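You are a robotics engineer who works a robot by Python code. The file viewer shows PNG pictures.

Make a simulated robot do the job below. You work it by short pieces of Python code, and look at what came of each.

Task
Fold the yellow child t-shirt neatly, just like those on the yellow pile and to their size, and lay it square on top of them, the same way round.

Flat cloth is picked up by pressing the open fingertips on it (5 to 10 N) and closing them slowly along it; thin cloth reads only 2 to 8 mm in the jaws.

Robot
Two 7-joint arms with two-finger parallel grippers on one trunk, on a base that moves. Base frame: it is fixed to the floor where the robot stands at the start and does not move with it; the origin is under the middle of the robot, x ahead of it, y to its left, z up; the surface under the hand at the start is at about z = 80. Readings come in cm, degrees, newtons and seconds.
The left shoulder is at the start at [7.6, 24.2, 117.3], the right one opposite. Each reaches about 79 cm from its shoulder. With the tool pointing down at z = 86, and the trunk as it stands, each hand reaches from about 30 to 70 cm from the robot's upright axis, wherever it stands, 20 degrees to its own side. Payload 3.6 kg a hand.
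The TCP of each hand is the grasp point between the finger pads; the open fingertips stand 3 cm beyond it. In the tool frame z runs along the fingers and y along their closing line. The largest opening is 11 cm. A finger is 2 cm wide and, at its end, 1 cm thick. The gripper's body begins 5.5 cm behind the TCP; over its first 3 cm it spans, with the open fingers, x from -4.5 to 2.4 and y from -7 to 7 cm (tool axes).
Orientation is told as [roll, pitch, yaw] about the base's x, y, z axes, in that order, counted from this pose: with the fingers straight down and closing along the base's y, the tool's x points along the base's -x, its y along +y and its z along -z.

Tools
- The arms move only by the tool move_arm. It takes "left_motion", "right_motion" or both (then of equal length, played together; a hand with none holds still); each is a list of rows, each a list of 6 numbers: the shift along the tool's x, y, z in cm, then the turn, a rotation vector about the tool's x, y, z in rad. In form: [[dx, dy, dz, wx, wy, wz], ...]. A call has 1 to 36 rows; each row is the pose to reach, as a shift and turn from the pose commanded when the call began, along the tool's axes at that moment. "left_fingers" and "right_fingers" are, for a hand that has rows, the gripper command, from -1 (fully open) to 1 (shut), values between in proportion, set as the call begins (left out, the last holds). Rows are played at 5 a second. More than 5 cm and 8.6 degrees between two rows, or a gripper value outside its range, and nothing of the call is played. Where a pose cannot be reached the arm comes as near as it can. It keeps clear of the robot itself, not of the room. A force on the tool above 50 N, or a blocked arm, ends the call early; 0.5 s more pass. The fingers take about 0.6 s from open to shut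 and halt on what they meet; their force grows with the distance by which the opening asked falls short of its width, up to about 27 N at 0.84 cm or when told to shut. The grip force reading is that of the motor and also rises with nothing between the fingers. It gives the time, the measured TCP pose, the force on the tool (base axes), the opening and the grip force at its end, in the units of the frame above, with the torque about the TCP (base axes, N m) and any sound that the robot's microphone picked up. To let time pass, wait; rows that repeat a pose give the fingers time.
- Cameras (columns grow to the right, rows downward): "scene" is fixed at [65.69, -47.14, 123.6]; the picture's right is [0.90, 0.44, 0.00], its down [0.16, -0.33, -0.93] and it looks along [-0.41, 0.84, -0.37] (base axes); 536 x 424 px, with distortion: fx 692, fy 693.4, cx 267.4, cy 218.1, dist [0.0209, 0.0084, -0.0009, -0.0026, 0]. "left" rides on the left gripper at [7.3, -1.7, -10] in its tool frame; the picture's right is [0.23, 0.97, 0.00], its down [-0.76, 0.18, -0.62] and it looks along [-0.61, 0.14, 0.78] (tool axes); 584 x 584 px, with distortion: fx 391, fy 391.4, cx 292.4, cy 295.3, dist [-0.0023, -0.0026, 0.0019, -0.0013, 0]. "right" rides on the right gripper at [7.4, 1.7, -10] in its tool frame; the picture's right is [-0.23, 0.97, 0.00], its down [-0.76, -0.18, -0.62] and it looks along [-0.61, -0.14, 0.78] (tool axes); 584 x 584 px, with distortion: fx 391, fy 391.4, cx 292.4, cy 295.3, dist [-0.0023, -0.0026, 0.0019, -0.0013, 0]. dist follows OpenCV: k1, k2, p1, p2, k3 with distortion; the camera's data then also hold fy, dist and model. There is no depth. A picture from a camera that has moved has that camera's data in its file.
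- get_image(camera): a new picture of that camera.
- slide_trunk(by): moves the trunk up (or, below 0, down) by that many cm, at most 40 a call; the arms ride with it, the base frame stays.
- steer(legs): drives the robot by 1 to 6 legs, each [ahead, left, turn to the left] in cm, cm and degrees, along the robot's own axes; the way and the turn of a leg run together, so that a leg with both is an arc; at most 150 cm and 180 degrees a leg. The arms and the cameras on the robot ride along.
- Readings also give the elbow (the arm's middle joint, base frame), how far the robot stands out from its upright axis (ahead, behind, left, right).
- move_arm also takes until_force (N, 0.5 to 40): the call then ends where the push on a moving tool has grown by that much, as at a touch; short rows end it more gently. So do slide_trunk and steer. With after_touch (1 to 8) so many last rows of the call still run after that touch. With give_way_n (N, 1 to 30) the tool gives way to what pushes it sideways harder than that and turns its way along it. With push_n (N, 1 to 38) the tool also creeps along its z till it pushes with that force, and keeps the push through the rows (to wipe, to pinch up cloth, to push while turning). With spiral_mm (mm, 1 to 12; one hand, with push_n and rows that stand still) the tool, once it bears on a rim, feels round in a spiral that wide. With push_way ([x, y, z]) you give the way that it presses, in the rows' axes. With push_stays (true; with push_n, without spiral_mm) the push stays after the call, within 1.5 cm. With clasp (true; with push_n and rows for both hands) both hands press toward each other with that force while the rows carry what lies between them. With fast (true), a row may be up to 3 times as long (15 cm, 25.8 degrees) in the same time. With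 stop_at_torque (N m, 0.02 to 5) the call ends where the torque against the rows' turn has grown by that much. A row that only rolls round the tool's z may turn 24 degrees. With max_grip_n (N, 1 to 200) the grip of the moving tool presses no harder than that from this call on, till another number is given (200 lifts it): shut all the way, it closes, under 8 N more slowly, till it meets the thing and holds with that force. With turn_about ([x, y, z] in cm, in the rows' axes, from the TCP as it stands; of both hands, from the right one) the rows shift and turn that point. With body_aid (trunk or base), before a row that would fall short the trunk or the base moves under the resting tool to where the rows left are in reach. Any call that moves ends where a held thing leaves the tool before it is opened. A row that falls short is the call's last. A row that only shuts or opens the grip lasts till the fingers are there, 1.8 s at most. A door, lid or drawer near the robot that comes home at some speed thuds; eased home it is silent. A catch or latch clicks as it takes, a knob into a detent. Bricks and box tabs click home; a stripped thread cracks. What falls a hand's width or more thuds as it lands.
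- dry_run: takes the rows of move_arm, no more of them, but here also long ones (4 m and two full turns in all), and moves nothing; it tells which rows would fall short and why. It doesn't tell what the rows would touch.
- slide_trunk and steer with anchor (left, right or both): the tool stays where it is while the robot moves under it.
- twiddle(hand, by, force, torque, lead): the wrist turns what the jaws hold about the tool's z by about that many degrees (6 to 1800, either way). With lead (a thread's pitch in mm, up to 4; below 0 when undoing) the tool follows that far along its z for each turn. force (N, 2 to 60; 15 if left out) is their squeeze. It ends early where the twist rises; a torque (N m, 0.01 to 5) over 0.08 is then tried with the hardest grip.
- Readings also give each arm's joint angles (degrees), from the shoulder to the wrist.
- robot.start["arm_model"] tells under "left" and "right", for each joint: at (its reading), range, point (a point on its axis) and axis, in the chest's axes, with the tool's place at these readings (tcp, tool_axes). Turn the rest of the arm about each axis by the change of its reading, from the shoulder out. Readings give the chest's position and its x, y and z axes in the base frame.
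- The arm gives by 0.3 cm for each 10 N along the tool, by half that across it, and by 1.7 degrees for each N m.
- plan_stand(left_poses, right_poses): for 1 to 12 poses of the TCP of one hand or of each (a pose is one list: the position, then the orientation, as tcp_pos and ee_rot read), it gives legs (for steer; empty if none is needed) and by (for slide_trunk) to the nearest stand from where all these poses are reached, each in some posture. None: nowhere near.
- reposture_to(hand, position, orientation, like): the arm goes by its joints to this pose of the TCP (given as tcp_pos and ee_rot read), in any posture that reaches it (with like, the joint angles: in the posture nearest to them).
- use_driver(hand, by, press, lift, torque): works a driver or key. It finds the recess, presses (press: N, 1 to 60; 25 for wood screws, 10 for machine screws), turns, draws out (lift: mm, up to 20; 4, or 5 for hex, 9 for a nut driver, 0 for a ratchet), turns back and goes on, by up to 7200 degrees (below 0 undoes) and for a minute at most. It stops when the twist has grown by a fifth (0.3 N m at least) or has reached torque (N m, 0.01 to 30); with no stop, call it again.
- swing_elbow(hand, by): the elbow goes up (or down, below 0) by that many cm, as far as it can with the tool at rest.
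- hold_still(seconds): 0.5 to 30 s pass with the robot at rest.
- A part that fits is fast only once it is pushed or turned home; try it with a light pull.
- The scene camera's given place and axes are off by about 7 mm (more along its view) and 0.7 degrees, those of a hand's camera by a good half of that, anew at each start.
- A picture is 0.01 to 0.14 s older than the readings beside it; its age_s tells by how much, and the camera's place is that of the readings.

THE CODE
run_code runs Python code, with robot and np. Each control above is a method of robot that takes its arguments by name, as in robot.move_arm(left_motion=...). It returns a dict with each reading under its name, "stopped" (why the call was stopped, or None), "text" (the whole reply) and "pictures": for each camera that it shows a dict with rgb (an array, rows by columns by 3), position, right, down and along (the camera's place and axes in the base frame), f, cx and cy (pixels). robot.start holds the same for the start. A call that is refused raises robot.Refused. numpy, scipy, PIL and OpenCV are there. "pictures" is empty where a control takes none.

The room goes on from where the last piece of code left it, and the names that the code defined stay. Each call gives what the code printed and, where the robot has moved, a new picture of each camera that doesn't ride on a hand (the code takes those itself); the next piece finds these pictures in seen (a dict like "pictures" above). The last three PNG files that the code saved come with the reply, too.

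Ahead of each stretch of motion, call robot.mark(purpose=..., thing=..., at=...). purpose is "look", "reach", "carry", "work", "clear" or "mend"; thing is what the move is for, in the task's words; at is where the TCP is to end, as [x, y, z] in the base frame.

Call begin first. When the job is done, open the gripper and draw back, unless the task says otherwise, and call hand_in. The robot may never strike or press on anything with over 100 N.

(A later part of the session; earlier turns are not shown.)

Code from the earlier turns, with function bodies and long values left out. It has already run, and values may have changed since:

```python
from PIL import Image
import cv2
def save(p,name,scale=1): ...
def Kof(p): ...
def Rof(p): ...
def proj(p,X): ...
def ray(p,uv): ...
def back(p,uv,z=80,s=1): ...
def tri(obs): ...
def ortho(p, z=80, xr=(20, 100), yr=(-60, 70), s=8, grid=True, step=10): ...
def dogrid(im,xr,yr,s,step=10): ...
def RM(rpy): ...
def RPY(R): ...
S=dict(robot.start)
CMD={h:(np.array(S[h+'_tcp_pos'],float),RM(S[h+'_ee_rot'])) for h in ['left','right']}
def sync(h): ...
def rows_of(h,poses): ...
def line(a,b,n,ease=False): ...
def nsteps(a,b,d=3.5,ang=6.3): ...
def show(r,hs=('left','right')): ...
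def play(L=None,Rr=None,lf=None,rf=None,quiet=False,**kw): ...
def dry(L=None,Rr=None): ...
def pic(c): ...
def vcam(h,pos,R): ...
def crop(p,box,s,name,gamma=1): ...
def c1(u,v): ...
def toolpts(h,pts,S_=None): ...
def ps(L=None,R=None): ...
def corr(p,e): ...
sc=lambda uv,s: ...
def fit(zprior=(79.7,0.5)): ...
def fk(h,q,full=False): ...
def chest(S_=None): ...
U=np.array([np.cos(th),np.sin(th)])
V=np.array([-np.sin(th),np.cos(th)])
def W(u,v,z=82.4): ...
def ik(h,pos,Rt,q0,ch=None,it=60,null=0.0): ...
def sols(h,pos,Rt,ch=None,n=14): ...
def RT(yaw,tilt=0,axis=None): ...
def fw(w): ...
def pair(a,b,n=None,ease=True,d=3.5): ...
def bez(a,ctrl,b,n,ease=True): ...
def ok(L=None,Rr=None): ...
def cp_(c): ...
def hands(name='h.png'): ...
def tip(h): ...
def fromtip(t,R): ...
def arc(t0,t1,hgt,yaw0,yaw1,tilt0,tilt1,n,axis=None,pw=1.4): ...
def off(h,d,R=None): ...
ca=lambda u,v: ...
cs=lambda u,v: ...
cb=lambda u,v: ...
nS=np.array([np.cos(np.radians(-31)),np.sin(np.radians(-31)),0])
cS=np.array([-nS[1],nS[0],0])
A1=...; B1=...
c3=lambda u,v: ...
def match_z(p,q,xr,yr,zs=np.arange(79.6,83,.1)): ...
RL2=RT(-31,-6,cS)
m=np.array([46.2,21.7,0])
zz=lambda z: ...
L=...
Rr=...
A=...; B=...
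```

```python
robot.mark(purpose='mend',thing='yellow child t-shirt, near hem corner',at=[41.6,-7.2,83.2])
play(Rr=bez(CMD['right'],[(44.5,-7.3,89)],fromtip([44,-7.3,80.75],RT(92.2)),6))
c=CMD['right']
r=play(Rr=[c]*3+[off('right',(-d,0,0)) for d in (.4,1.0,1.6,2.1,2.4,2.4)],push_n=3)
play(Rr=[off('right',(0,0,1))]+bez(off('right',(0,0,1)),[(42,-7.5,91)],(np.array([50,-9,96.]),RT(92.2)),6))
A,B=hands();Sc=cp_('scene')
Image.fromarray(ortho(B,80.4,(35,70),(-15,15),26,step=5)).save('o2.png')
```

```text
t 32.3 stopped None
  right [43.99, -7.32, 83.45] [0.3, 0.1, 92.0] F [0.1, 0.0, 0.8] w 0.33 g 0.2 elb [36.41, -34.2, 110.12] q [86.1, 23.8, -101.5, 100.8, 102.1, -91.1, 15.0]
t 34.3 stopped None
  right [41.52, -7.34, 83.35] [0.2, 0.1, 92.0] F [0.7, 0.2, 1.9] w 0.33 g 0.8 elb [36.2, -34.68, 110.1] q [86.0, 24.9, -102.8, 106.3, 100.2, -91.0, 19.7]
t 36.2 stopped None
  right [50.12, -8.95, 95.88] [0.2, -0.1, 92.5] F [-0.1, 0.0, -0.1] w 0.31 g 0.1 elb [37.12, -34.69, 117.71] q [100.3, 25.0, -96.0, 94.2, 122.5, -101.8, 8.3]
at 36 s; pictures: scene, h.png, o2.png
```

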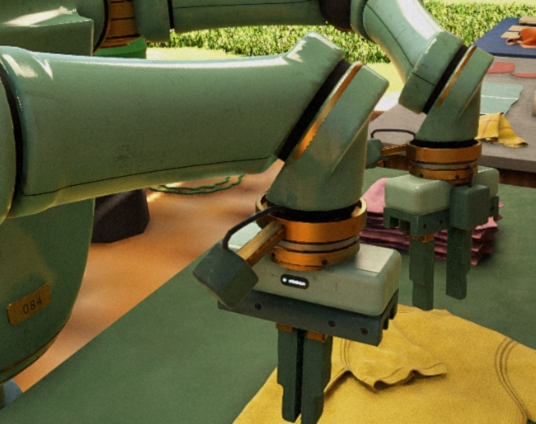

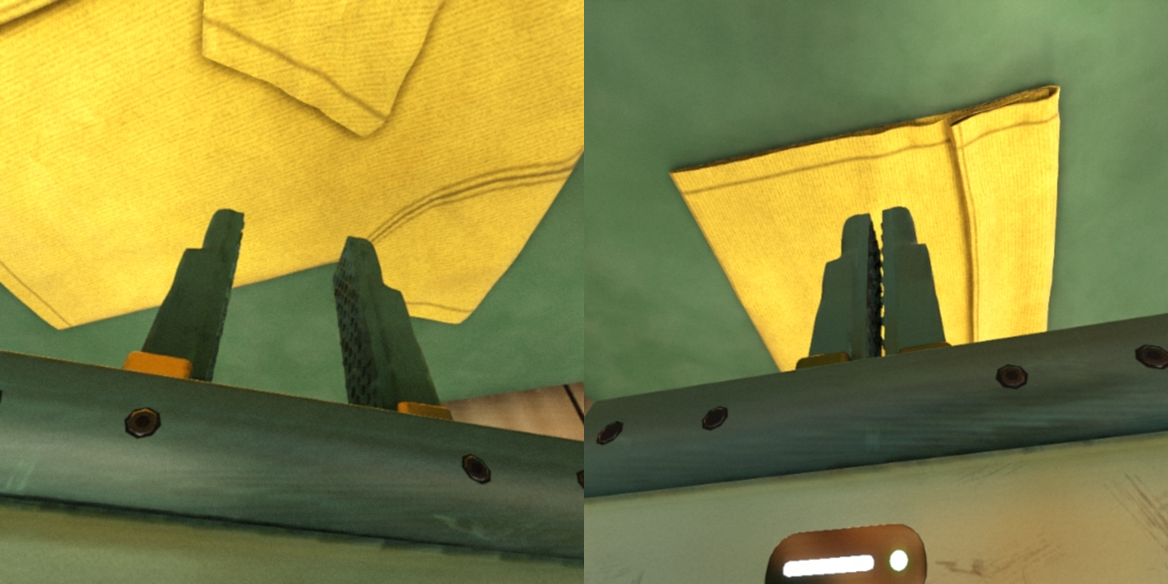

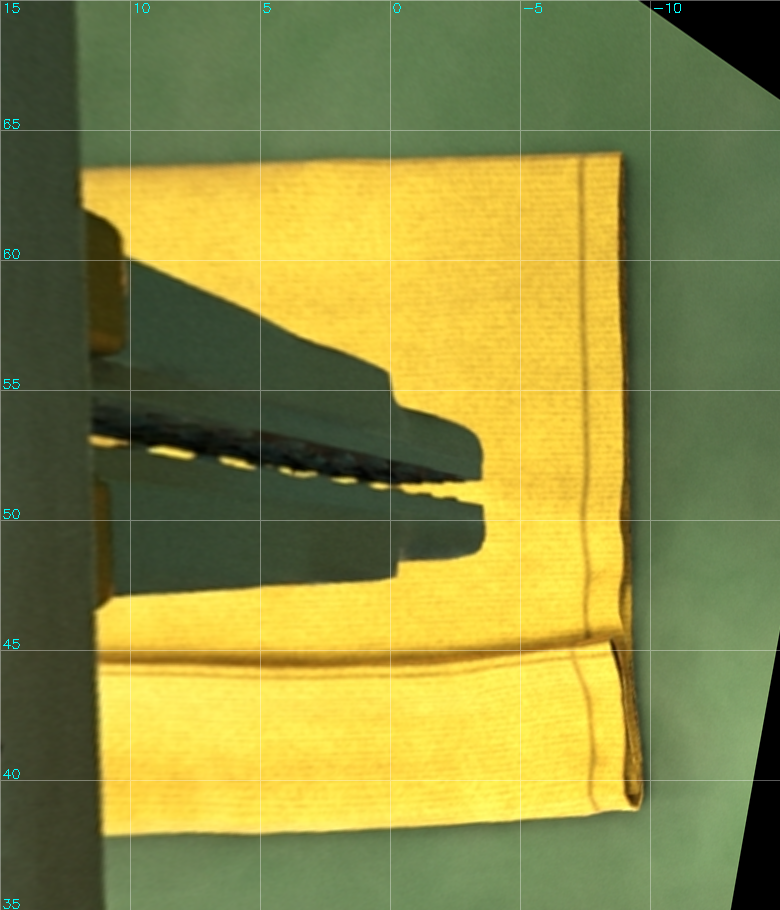

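```python
def pose6(p): return [float(x) for x in np.r_[p[0],RPY(p[1])]]
Ls=[[71.4,25,83,0,0,-75],pose6(fromtip([44,24,81.5],RT(-100,-20))),[53,31,83.3,0,0,-178],pose6(fromtip([54.5,-6,82],RT(-178,20,[1,0,0])))]
Rs=[[62.3,-7,83,0,0,92],pose6(fromtip([53,-7,81.5],RT(92,-20))),[41,30,83.3,0,0,2],pose6(fromtip([42,-7,82],RT(2,20,[1,0,0])))]
ps(Ls,Rs);ps(Ls[:2],Rs[:2]);ps(Ls[2:],Rs[2:])
dry(L=[(np.array([71.4,25,90.]),RT(-75)),(np.array([71.4,25,83.]),RT(-75))])
```

```text
legs: None
by: None
legs: None
by: None
legs: None
by: None
left hand would fall short: row 1, 2 (row 1: the arm is stretched; short by 4.0 cm and 9.0 degrees; the last pose is in reach with the trunk moved by -20.0 cm; with body_aid the robot looks for a place from which the rows are in reach)
at 36 s; pictures: scene
```

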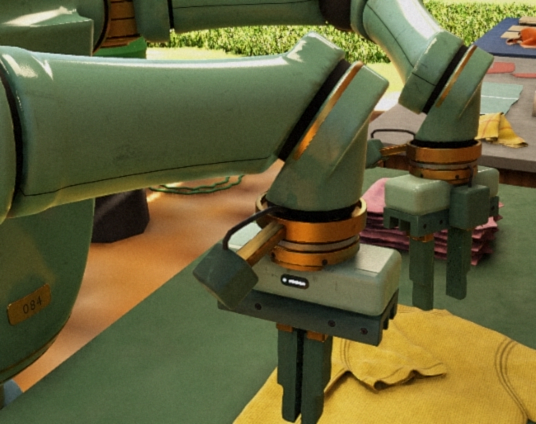

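```python
print('grips');ps(Ls[:1],Rs[:1])
for tl in (0,-10,-20):
    print('end',tl);ps([Ls[0],pose6(fromtip([44,24,81.5],RT(-100,tl)))],[Rs[0],pose6(fromtip([53,-7,81.5],RT(92,-20)))])
print('half grips');ps([Ls[2]],[Rs[2]])
print('half end');ps([Ls[3]],[Rs[3]])
for tl in (0,10,-20):
    print('half',tl);ps([Ls[2],pose6(fromtip([54.5,-6,82],RT(-178,tl,[1,0,0])))],[Rs[2],pose6(fromtip([42,-7,82],RT(2,tl,[1,0,0])))])
```

```text
grips
legs: []
by: -20.0
end 0
legs: []
by: -20.0
end -10
legs: []
by: -20.0
end -20
legs: None
by: None
half grips
legs: [[7.5, 22.5, 0.0]]
by: 0.0
half end
legs: [[7.5, -15.0, 0.0]]
by: 0.0
half 0
legs: None
by: None
half 10
legs: None
by: None
half -20
legs: None
by: None
at 36 s; pictures: scene
```

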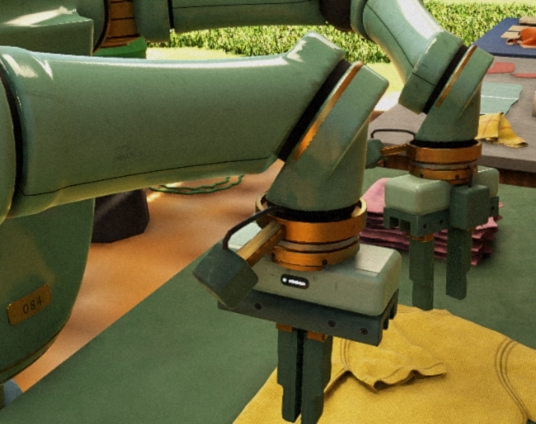

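```python
robot.mark(purpose='reach',thing='yellow child t-shirt, far sleeve tip and hem corner',at=[71.4,25,83])
r=robot.slide_trunk(by=-12,anchor='both');S.update(r);show(r);print(r['chest position'],r['chest axes'],r['trunk travel left (down, up)'],r['robot x, y, heading'])
sync('left');sync('right')
save(pic('scene'),'s.png',2)
dry(L=[(np.array([71.4,25,87.]),RT(-75)),(np.array([71.4,25,83.]),RT(-75))])
```

```text
t 39.5 stopped the arm was blocked (the scanner: something stands in the trunk's way); the commanded pose is now the measured one
  left [54.1, 16.93, 93.9] [0.3, -6.1, -30.9] F [0.0, -0.1, 0.1] w 3.64 g 0.0 elb [36.1, 41.8, 114.82] q [122.4, 39.4, -103.6, 103.1, 128.0, -95.5, 60.0]
  right [50.03, -9.01, 95.91] [0.1, 0.0, 92.4] F [-0.1, 0.0, 0.2] w 0.31 g 0.0 elb [39.49, -36.0, 114.28] q [118.4, 27.4, -93.5, 102.1, 137.7, -109.8, 17.3]
[9.28, -0.02, 108.16] [[0.9663, 0.0, -0.2574], [0.0, 1.0, 0.0], [0.2574, 0.0, 0.9663]] [-19.3, 57.0] [0.03, -0.01, 0.2]
every row is in reach
at 40 s; pictures: scene, s.png
```

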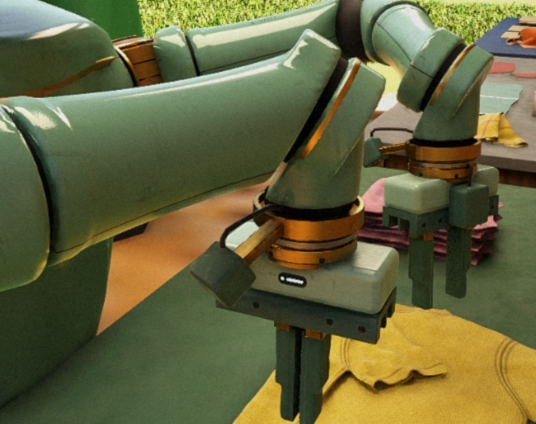

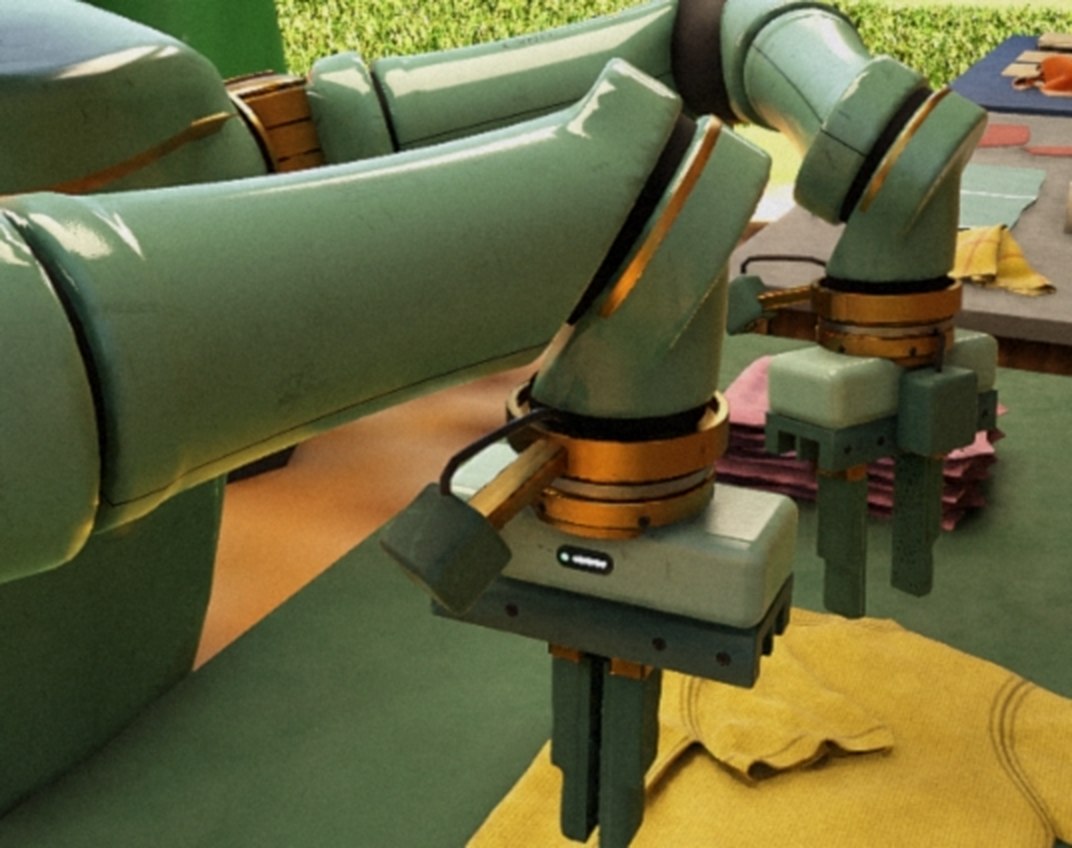

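```python
print(r['text'])
for x in (70.5,71,71.4,72):
    for z in (83,86):
        q,err,m,el=ik('left',(x,25,z),RT(-75),[100,20,-100,30,120,-105,-20],null=.1);print(x,z,q.round(),round(err,2),round(m))
q,err,m,el=ik('right',(62.3,-7,83),RT(92),S['right_joint angles'],null=.1);print(q.round(),round(err,2),round(m))
for tl in (-10,-20,-25):
    q,err,m,el=ik('left',*fromtip([43.5,24,81.5],RT(-100,tl)),S['left_joint angles'],null=.1);print(tl,q.round(),round(err,2),round(m))
```

```text
time_s: 39.5
left_tcp_pos: [54.1, 16.93, 93.9]
left_ee_rot: [0.3, -6.1, -30.9]
left_wrist_force: [0.0, -0.1, 0.1]
left_torque: [0.02, 0.01, 0.01]
left_width: 3.64
left_grasp_force: 0.0
left_joint angles: [122.4, 39.4, -103.6, 103.1, 128.0, -95.5, 60.0]
left_elbow: [36.1, 41.8, 114.82]
right_tcp_pos: [50.03, -9.01, 95.91]
right_ee_rot: [0.1, 0.0, 92.4]
right_wrist_force: [-0.1, 0.0, 0.2]
right_torque: [0.0, -0.01, 0.01]
right_width: 0.31
right_grasp_force: 0.0
right_joint angles: [118.4, 27.4, -93.5, 102.1, 137.7, -109.8, 17.3]
right_elbow: [39.49, -36.0, 114.28]
trunk travel left (down, up): [-19.3, 57.0]
robot x, y, heading: [0.03, -0.01, 0.2]
stands out: [58.0, 27.0, 49.0, 42.0]
chest position: [9.28, -0.02, 108.16]
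chest axes: [[0.9663, 0.0, -0.2574], [0.0, 1.0, 0.0], [0.2574, 0.0, 0.9663]]
stops so far: 1
stopped: the arm was blocked (the scanner: something stands in the trunk's way); the commanded pose is now the measured one
70.5 83 [  97.   14.  -80.   28.  112. -106.  -28.] 0.0 26
70.5 86 [ 100.   15.  -79.   31.  115. -110.  -25.] 0.0 29
71 83 [  98.   10.  -78.   20.  111. -105.  -33.] 0.0 18
71 86 [ 100.   12.  -78.   24.  113. -109.  -28.] 0.0 22
71.4 83 [  99.    2.  -71.    2.  103. -102.  -43.] 0.68 0
71.4 86 [ 101.    6.  -76.   10.  111. -108.  -36.] 0.03 8
72 83 [  99.    2.  -66.    2.   97. -102.  -43.] 1.43 0
72 86 [  98.    9.  -60.   19.   97. -113.  -30.] 1.21 17
[  96.   12.  -85.   63.  115. -108.   -7.] 0.0 35
-10 [101.  62. -95. 134. 103. -99.   4.] 0.0 10
-20 [ 98.  65. -96. 141.  88. -98.  10.] 0.0 3
-25 [ 97.  65. -97. 144.  81. -98.  13.] 0.75 0
at 40 s; pictures: none, as the robot has not moved
```

```python
L,Rr=pair((np.array([70.0,24.7,86.]),RT(-76)),(np.array([62.3,-7.2,86.]),RT(92)),n=10)
if ok(L,Rr):
    r=play(L,Rr,fw(3.1),fw(2.8));print(r['chest position'])
    A,B=hands();Sc=cp_('scene')
    Image.fromarray(np.hstack([ortho(A,80.2,(55,80),(12,37),24,step=5),ortho(B,80.2,(50,75),(-18,7),24,step=5)])).save('o.png')
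```

```text
every row is in reach
t 42.7 stopped None
  left [70.0, 24.7, 85.85] [-0.4, 0.0, -76.2] F [0.0, -0.4, -0.2] w 3.15 g 0.1 elb [41.79, 30.89, 106.3] q [102.4, 17.7, -90.5, 35.6, 123.4, -106.1, -24.5]
  right [62.29, -7.2, 85.95] [0.0, -0.2, 92.0] F [-0.2, -0.1, 0.2] w 2.81 g 0.0 elb [42.19, -28.19, 106.3] q [102.5, 12.7, -91.0, 64.8, 122.2, -105.9, -6.3]
[9.36, -0.0, 108.15]
at 43 s; pictures: scene, h.png, o.png
```

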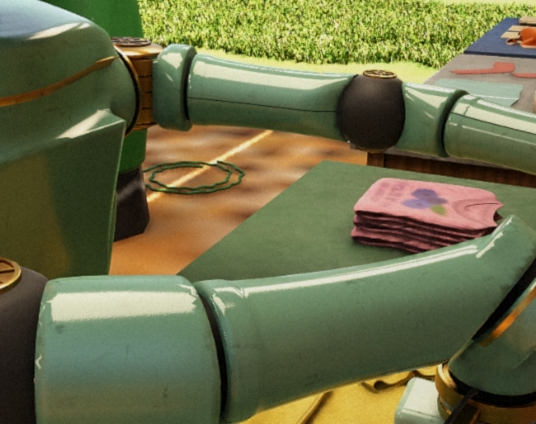

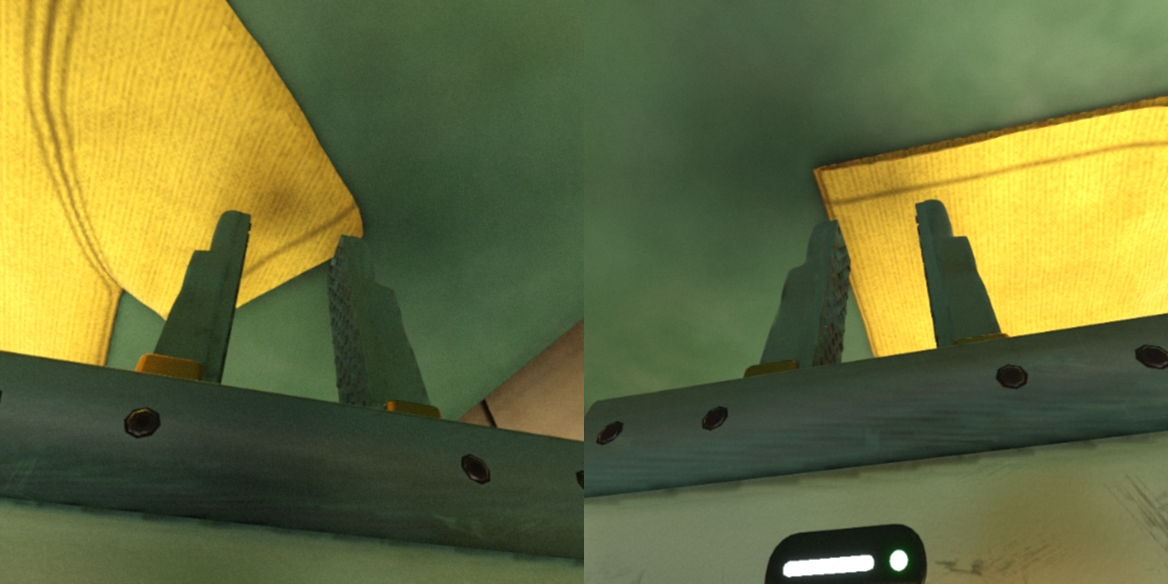

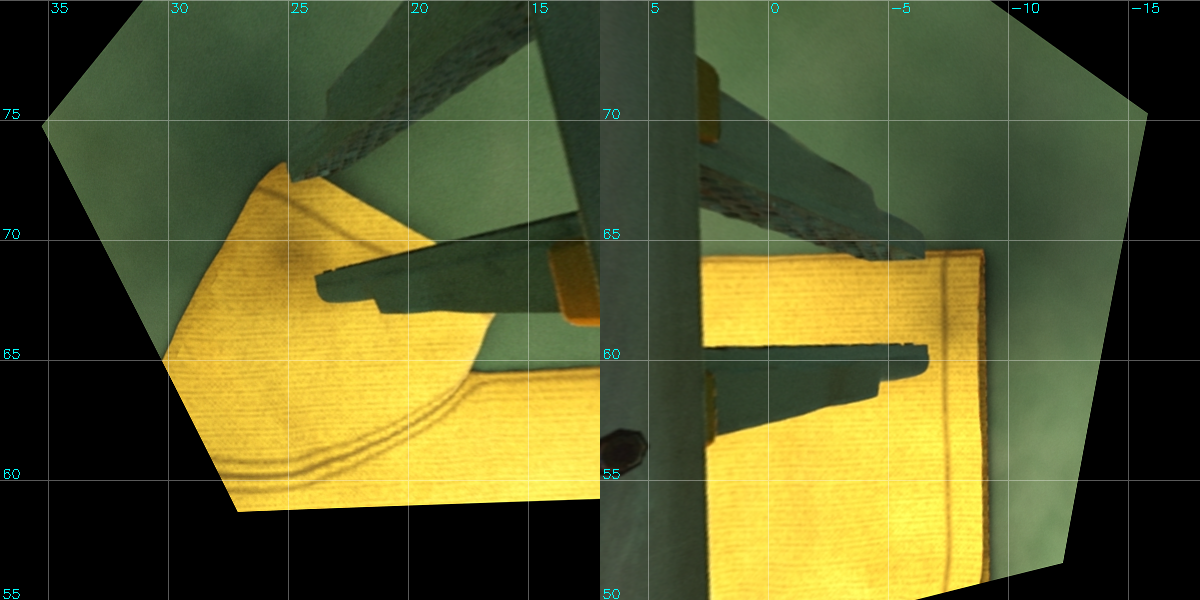

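```python
L,Rr=pair((np.array([70.8,24.5,83.35]),RT(-76)),(np.array([62.7,-7.3,83.35]),RT(92)),n=3)
if ok(L+[(np.array([70.8,24.5,82.8]),RT(-76))],Rr+Rr[-1:]):
    play(L,Rr)
    r=play([CMD['left']]*5,[CMD['right']]*5,push_n=7);print(r['chest position'])
    A0,B0=hands('h0.png')
    if r['left_wrist_force'][2]>4 and r['right_wrist_force'][2]>4:
        robot.mark(purpose='work',thing='yellow child t-shirt, pinch far side',at=[70.8,24.5,83])
        r=play([CMD['left']]*5,[CMD['right']]*5,1,1,push_n=7,max_grip_n=7.5)
        A,B=hands()
```

```text
every row is in reach
t 43.8 stopped None
  left [70.77, 24.51, 83.28] [-0.4, 0.0, -76.2] F [0.0, -0.1, 0.1] w 3.15 g 0.0 elb [42.2, 27.88, 104.91] q [99.7, 12.1, -89.6, 24.5, 120.9, -103.1, -31.5]
  right [62.65, -7.26, 83.35] [0.1, -0.2, 92.0] F [-0.2, 0.0, 0.2] w 2.81 g 0.0 elb [42.19, -27.71, 104.7] q [99.5, 11.9, -91.0, 62.4, 118.8, -103.4, -8.9]
t 45.0 stopped None
  left [70.76, 24.48, 83.13] [0.0, -0.1, -76.1] F [0.2, -1.4, 7.1] w 3.15 g 0.0 elb [42.22, 28.0, 104.71] q [99.4, 12.4, -89.6, 25.1, 120.4, -102.3, -31.6]
  right [62.67, -7.32, 82.88] [0.1, -0.2, 92.0] F [-0.4, -0.5, 6.7] w 2.81 g 0.1 elb [42.19, -27.6, 104.4] q [98.9, 11.5, -90.9, 61.6, 118.2, -103.0, -9.6]
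[9.2, -0.04, 108.19]
t 48.2 stopped None
  left [70.75, 24.47, 83.13] [0.1, -0.1, -75.9] F [0.0, -1.1, 7.1] w 0.29 g 7.6 elb [42.1, 28.2, 104.69] q [99.4, 12.7, -89.4, 25.7, 120.1, -102.2, -31.0]
  right [62.61, -7.25, 82.89] [0.0, -0.2, 92.3] F [-0.6, -0.5, 6.3] w 0.44 g 8.6 elb [42.19, -27.6, 104.4] q [98.9, 11.6, -90.8, 61.9, 118.0, -103.0, -9.6]
at 48 s; pictures: scene, h0.png, h.png
```

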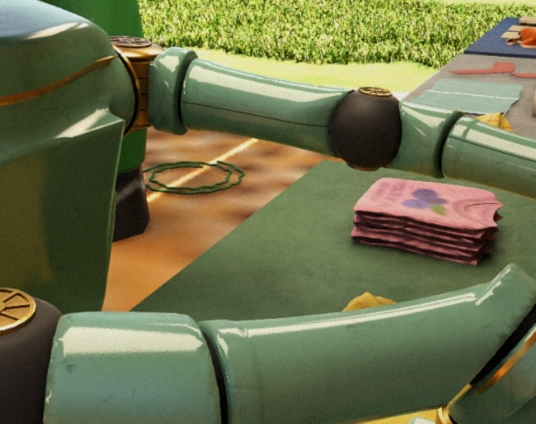

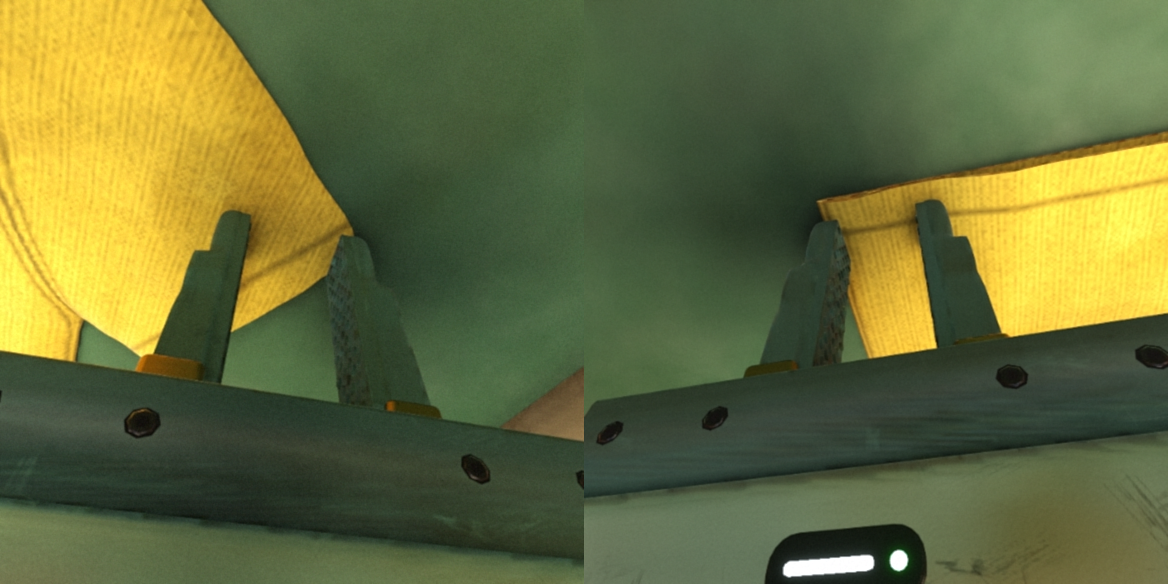

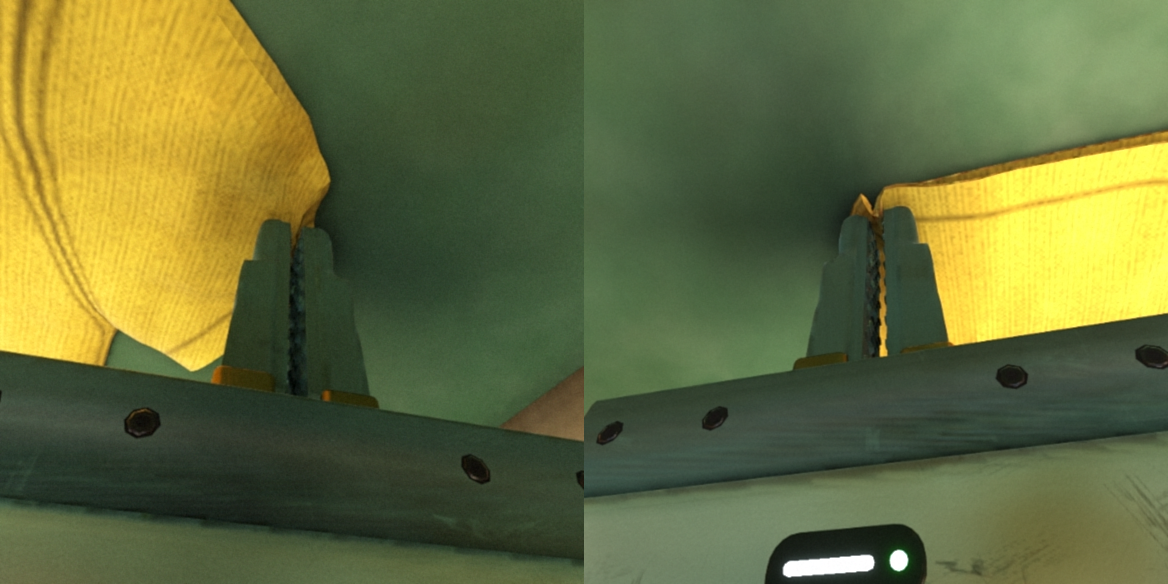

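```python
tL=tip('left');tR=tip('right');print(tL,tR)
eL=np.r_[tL[:2]-24.6*U+0.4*V,82.0];eR=np.r_[tR[:2]-7.7*U,81.3]
L=arc(tL,eL,10.4,-76,-100,0,-18,20);Rr=arc(tR,eR,3.5,92.2,92.2,0,-22,20,pw=1.0)
robot.mark(purpose='work',thing='yellow child t-shirt, fold far side in',at=[float(x) for x in L[-1][0]])
if ok(L,Rr):
    r=play(L,Rr,1,1,max_grip_n=200);print(r['chest position'])
    A,B=hands();Sc=cp_('scene');save(Sc,'s.png',2)
    Image.fromarray(np.hstack([ortho(A,80.6,(33,65),(5,37),18,step=5),ortho(B,80.6,(33,65),(-20,12),18,step=5)])).save('o.png')
```

```text
[70.7563538  24.46619734 80.13000914] [62.60957974 -7.23953648 79.89001828]
every row is in reach
t 52.7 stopped None
  left [45.18, 23.96, 84.55] [17.3, 3.9, -99.6] F [0.4, -0.4, 0.4] w 0.22 g 26.8 elb [28.4, 50.31, 105.69] q [99.8, 61.9, -95.0, 134.9, 93.6, -97.2, 5.0]
  right [53.81, -7.59, 83.71] [-22.1, 0.0, 92.0] F [-0.5, 0.3, 0.6] w 0.3 g 26.9 elb [40.28, -35.79, 105.19] q [101.3, 27.2, -97.0, 109.6, 90.7, -95.9, 23.3]
[9.4, -0.01, 108.0]
at 53 s; pictures: scene, h.png, s.png, o.png
```

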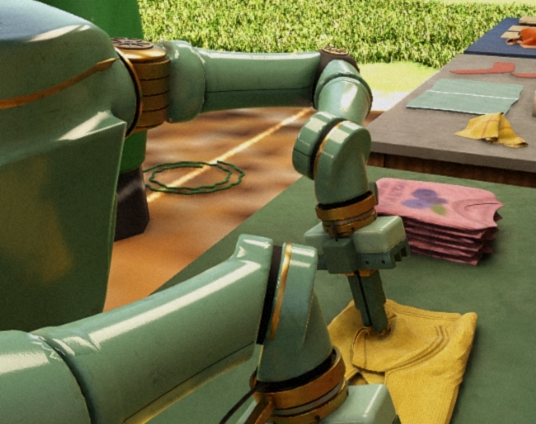

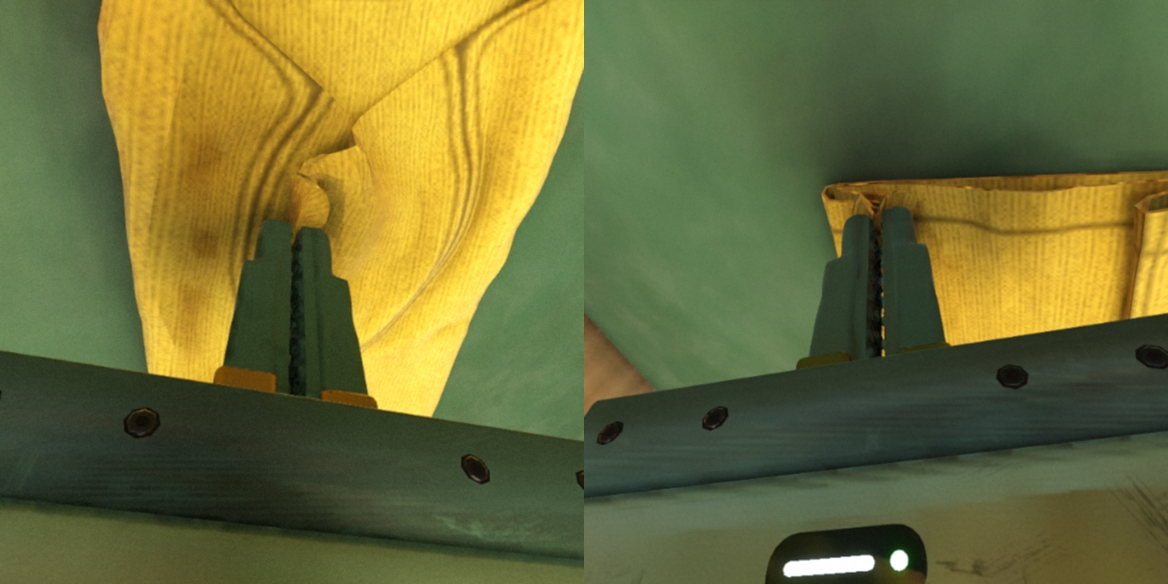

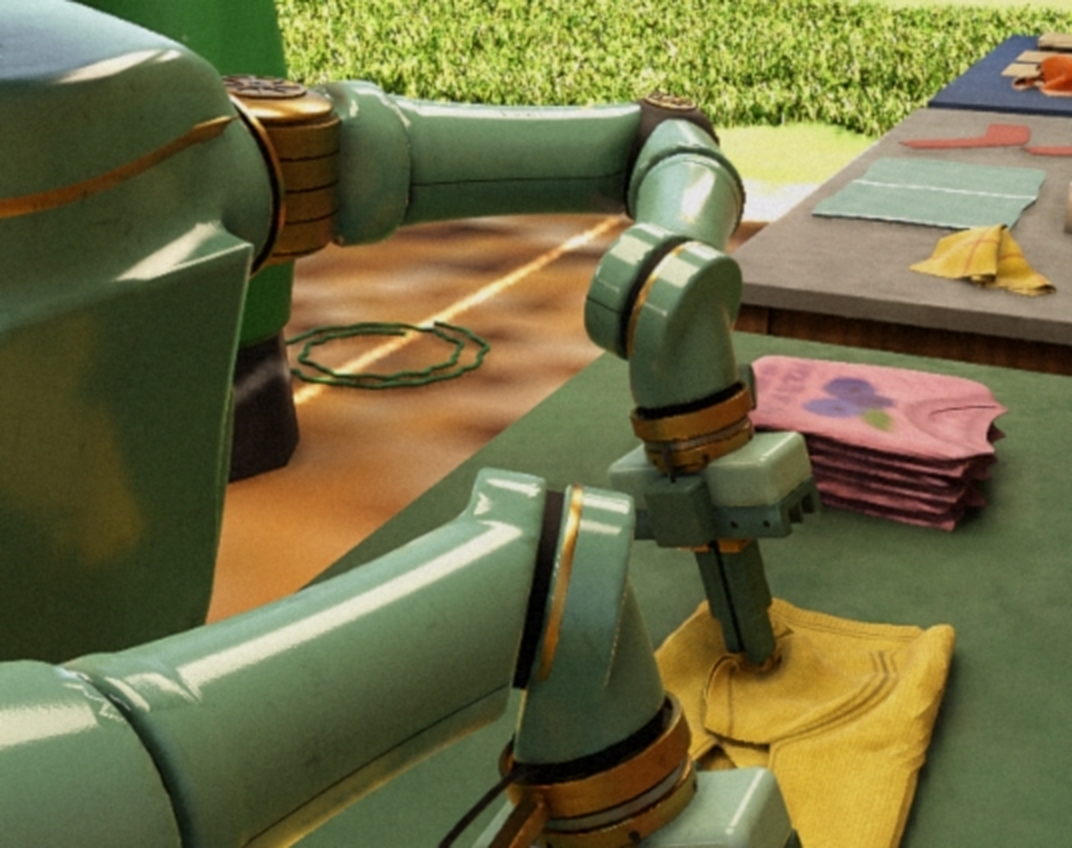

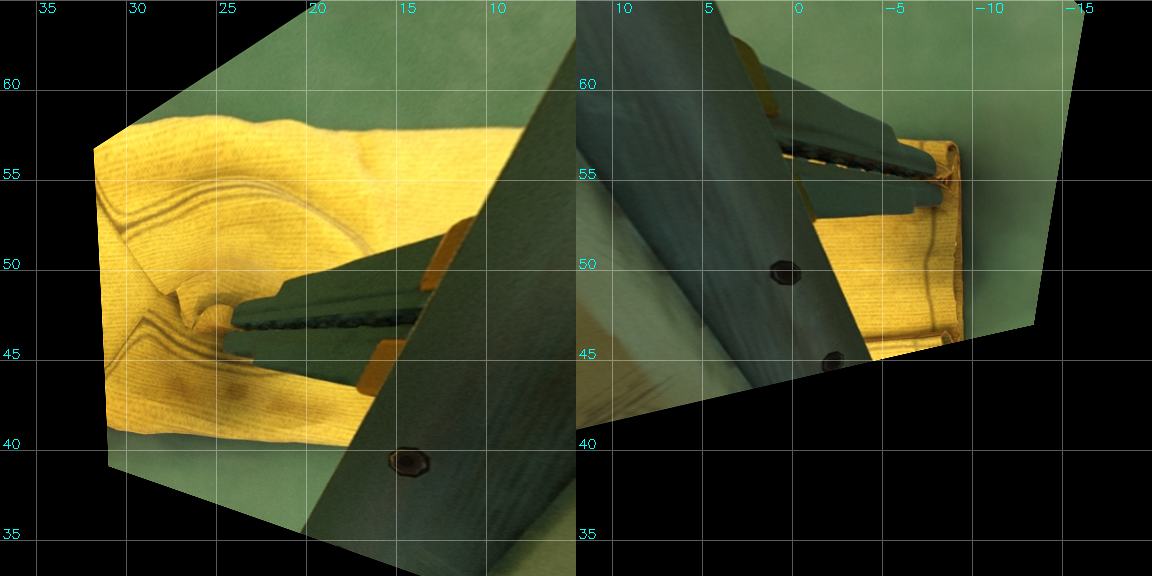

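```python
robot.mark(purpose='clear',thing='yellow child t-shirt, far side',at=[50,29,98])
L=[off('left',(-0.1,0,.3)),off('left',(-.4,0,.9)),off('left',(-.7,0,1.8)),off('left',(-.7,0,3.2))]
Rr=[off('right',(-0.1,0,.3)),off('right',(-.4,0,.9)),off('right',(-.8,0,1.8)),off('right',(-1.2,0,3.2))]
L+=line(L[-1],(np.array([52,31,99.]),RT(-130)),7,True);Rr+=line(Rr[-1],(np.array([45,-10,99.]),RT(65)),7,True)
if ok(L,Rr):
    r=play(L,Rr,fw(4.5),fw(4.5));print(r['chest position'])
    A,B=hands();Sc=cp_('scene');save(Sc,'s.png',2)
    Image.fromarray(np.hstack([ortho(A,80.6,(25,75),(-15,40),11,step=5),ortho(B,80.6,(25,75),(-15,40),11,step=5)])).save('o.png')
```

```text
every row is in reach
t 55.2 stopped None
  left [52.08, 30.99, 98.7] [-0.2, -0.2, -130.1] F [-0.1, -0.4, 0.0] w 4.52 g 0.1 elb [30.12, 48.8, 111.9] q [118.0, 57.3, -88.5, 101.1, 144.0, -125.9, -40.8]
  right [45.08, -9.9, 98.62] [0.0, 0.0, 64.8] F [-0.1, -0.1, -0.2] w 4.5 g 0.0 elb [37.41, -37.79, 118.1] q [127.8, 31.2, -96.9, 113.1, 143.2, -105.6, 48.8]
[9.42, -0.0, 107.99]
at 55 s; pictures: scene, h.png, s.png, o.png
```

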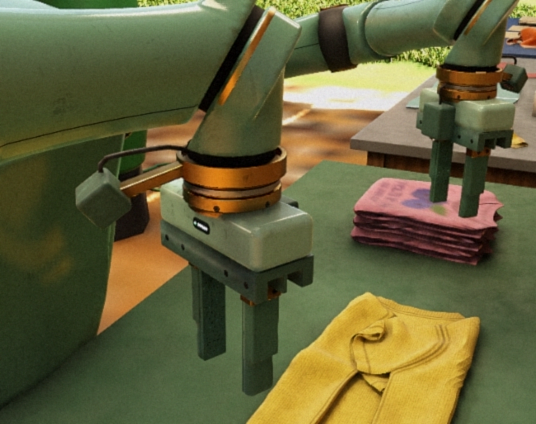

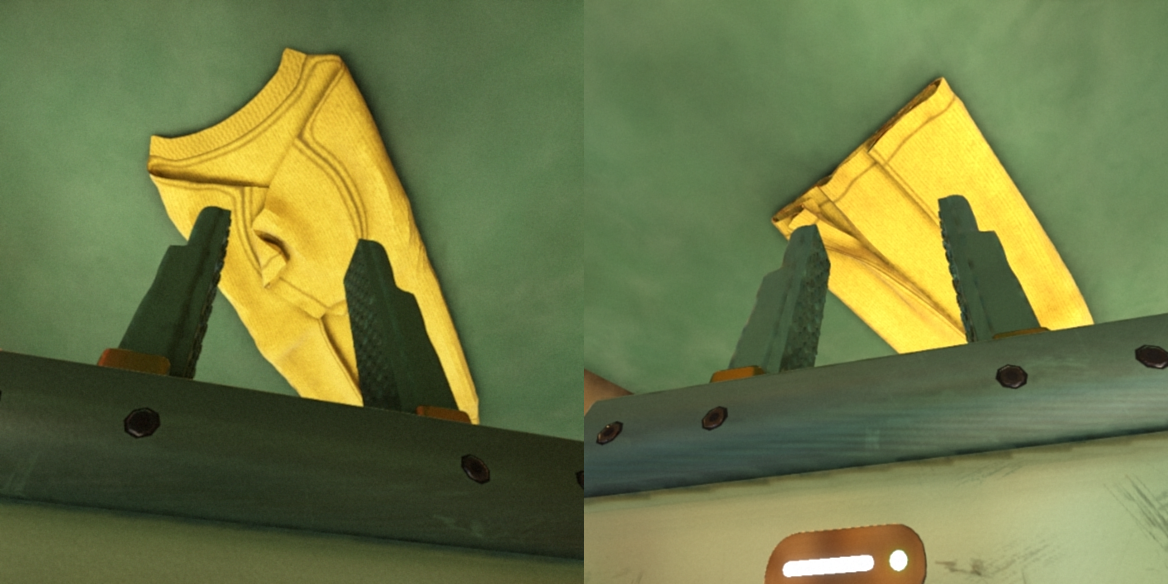

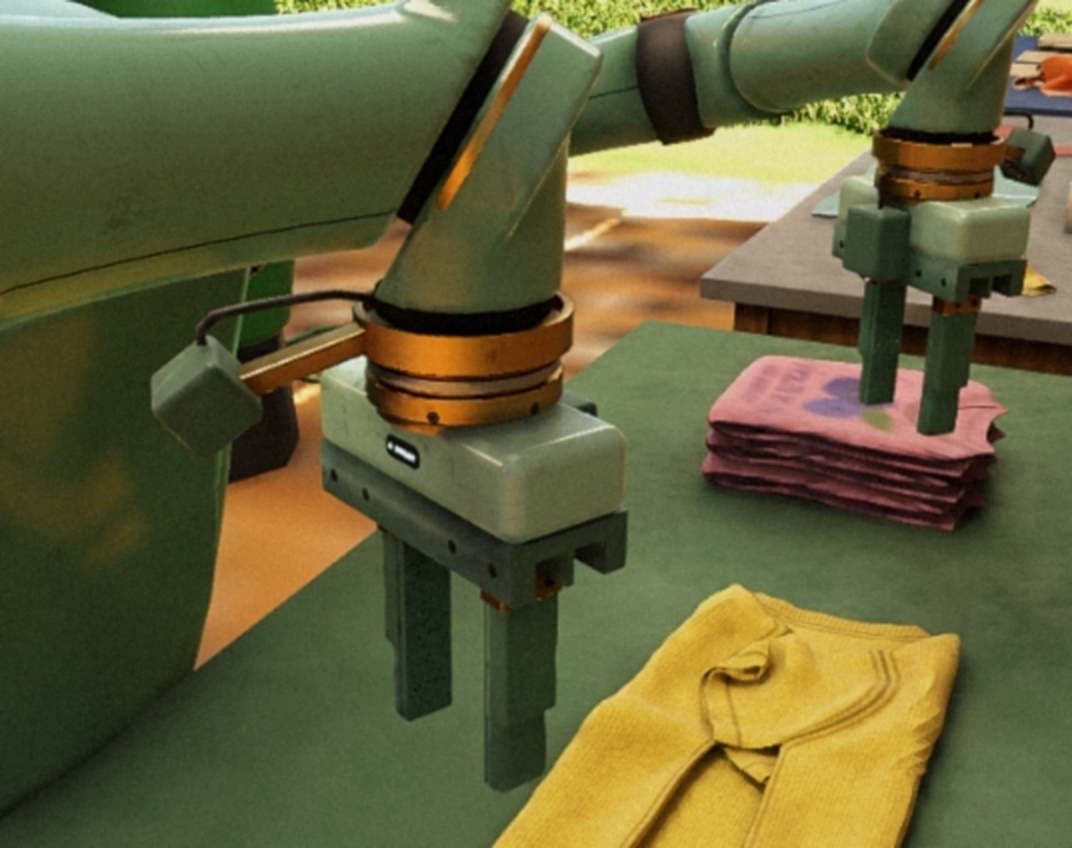

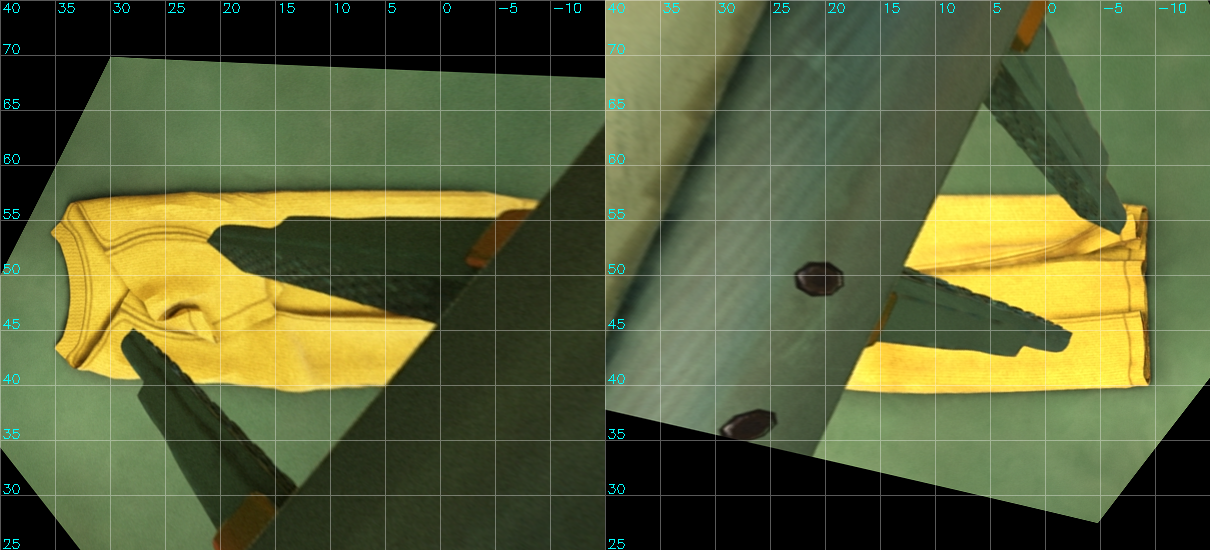

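```python
crop(A,(215,170,345,330),7,'c0.png',1.6);crop(Sc,(335,300,415,390),11,'c1.png',1.2);crop(B,(175,130,335,290),6,'c2.png',1.6)
A1,B1,Sc1=A,B,Sc
```

```text
at 55 s; pictures: c0.png, c1.png, c2.png
```

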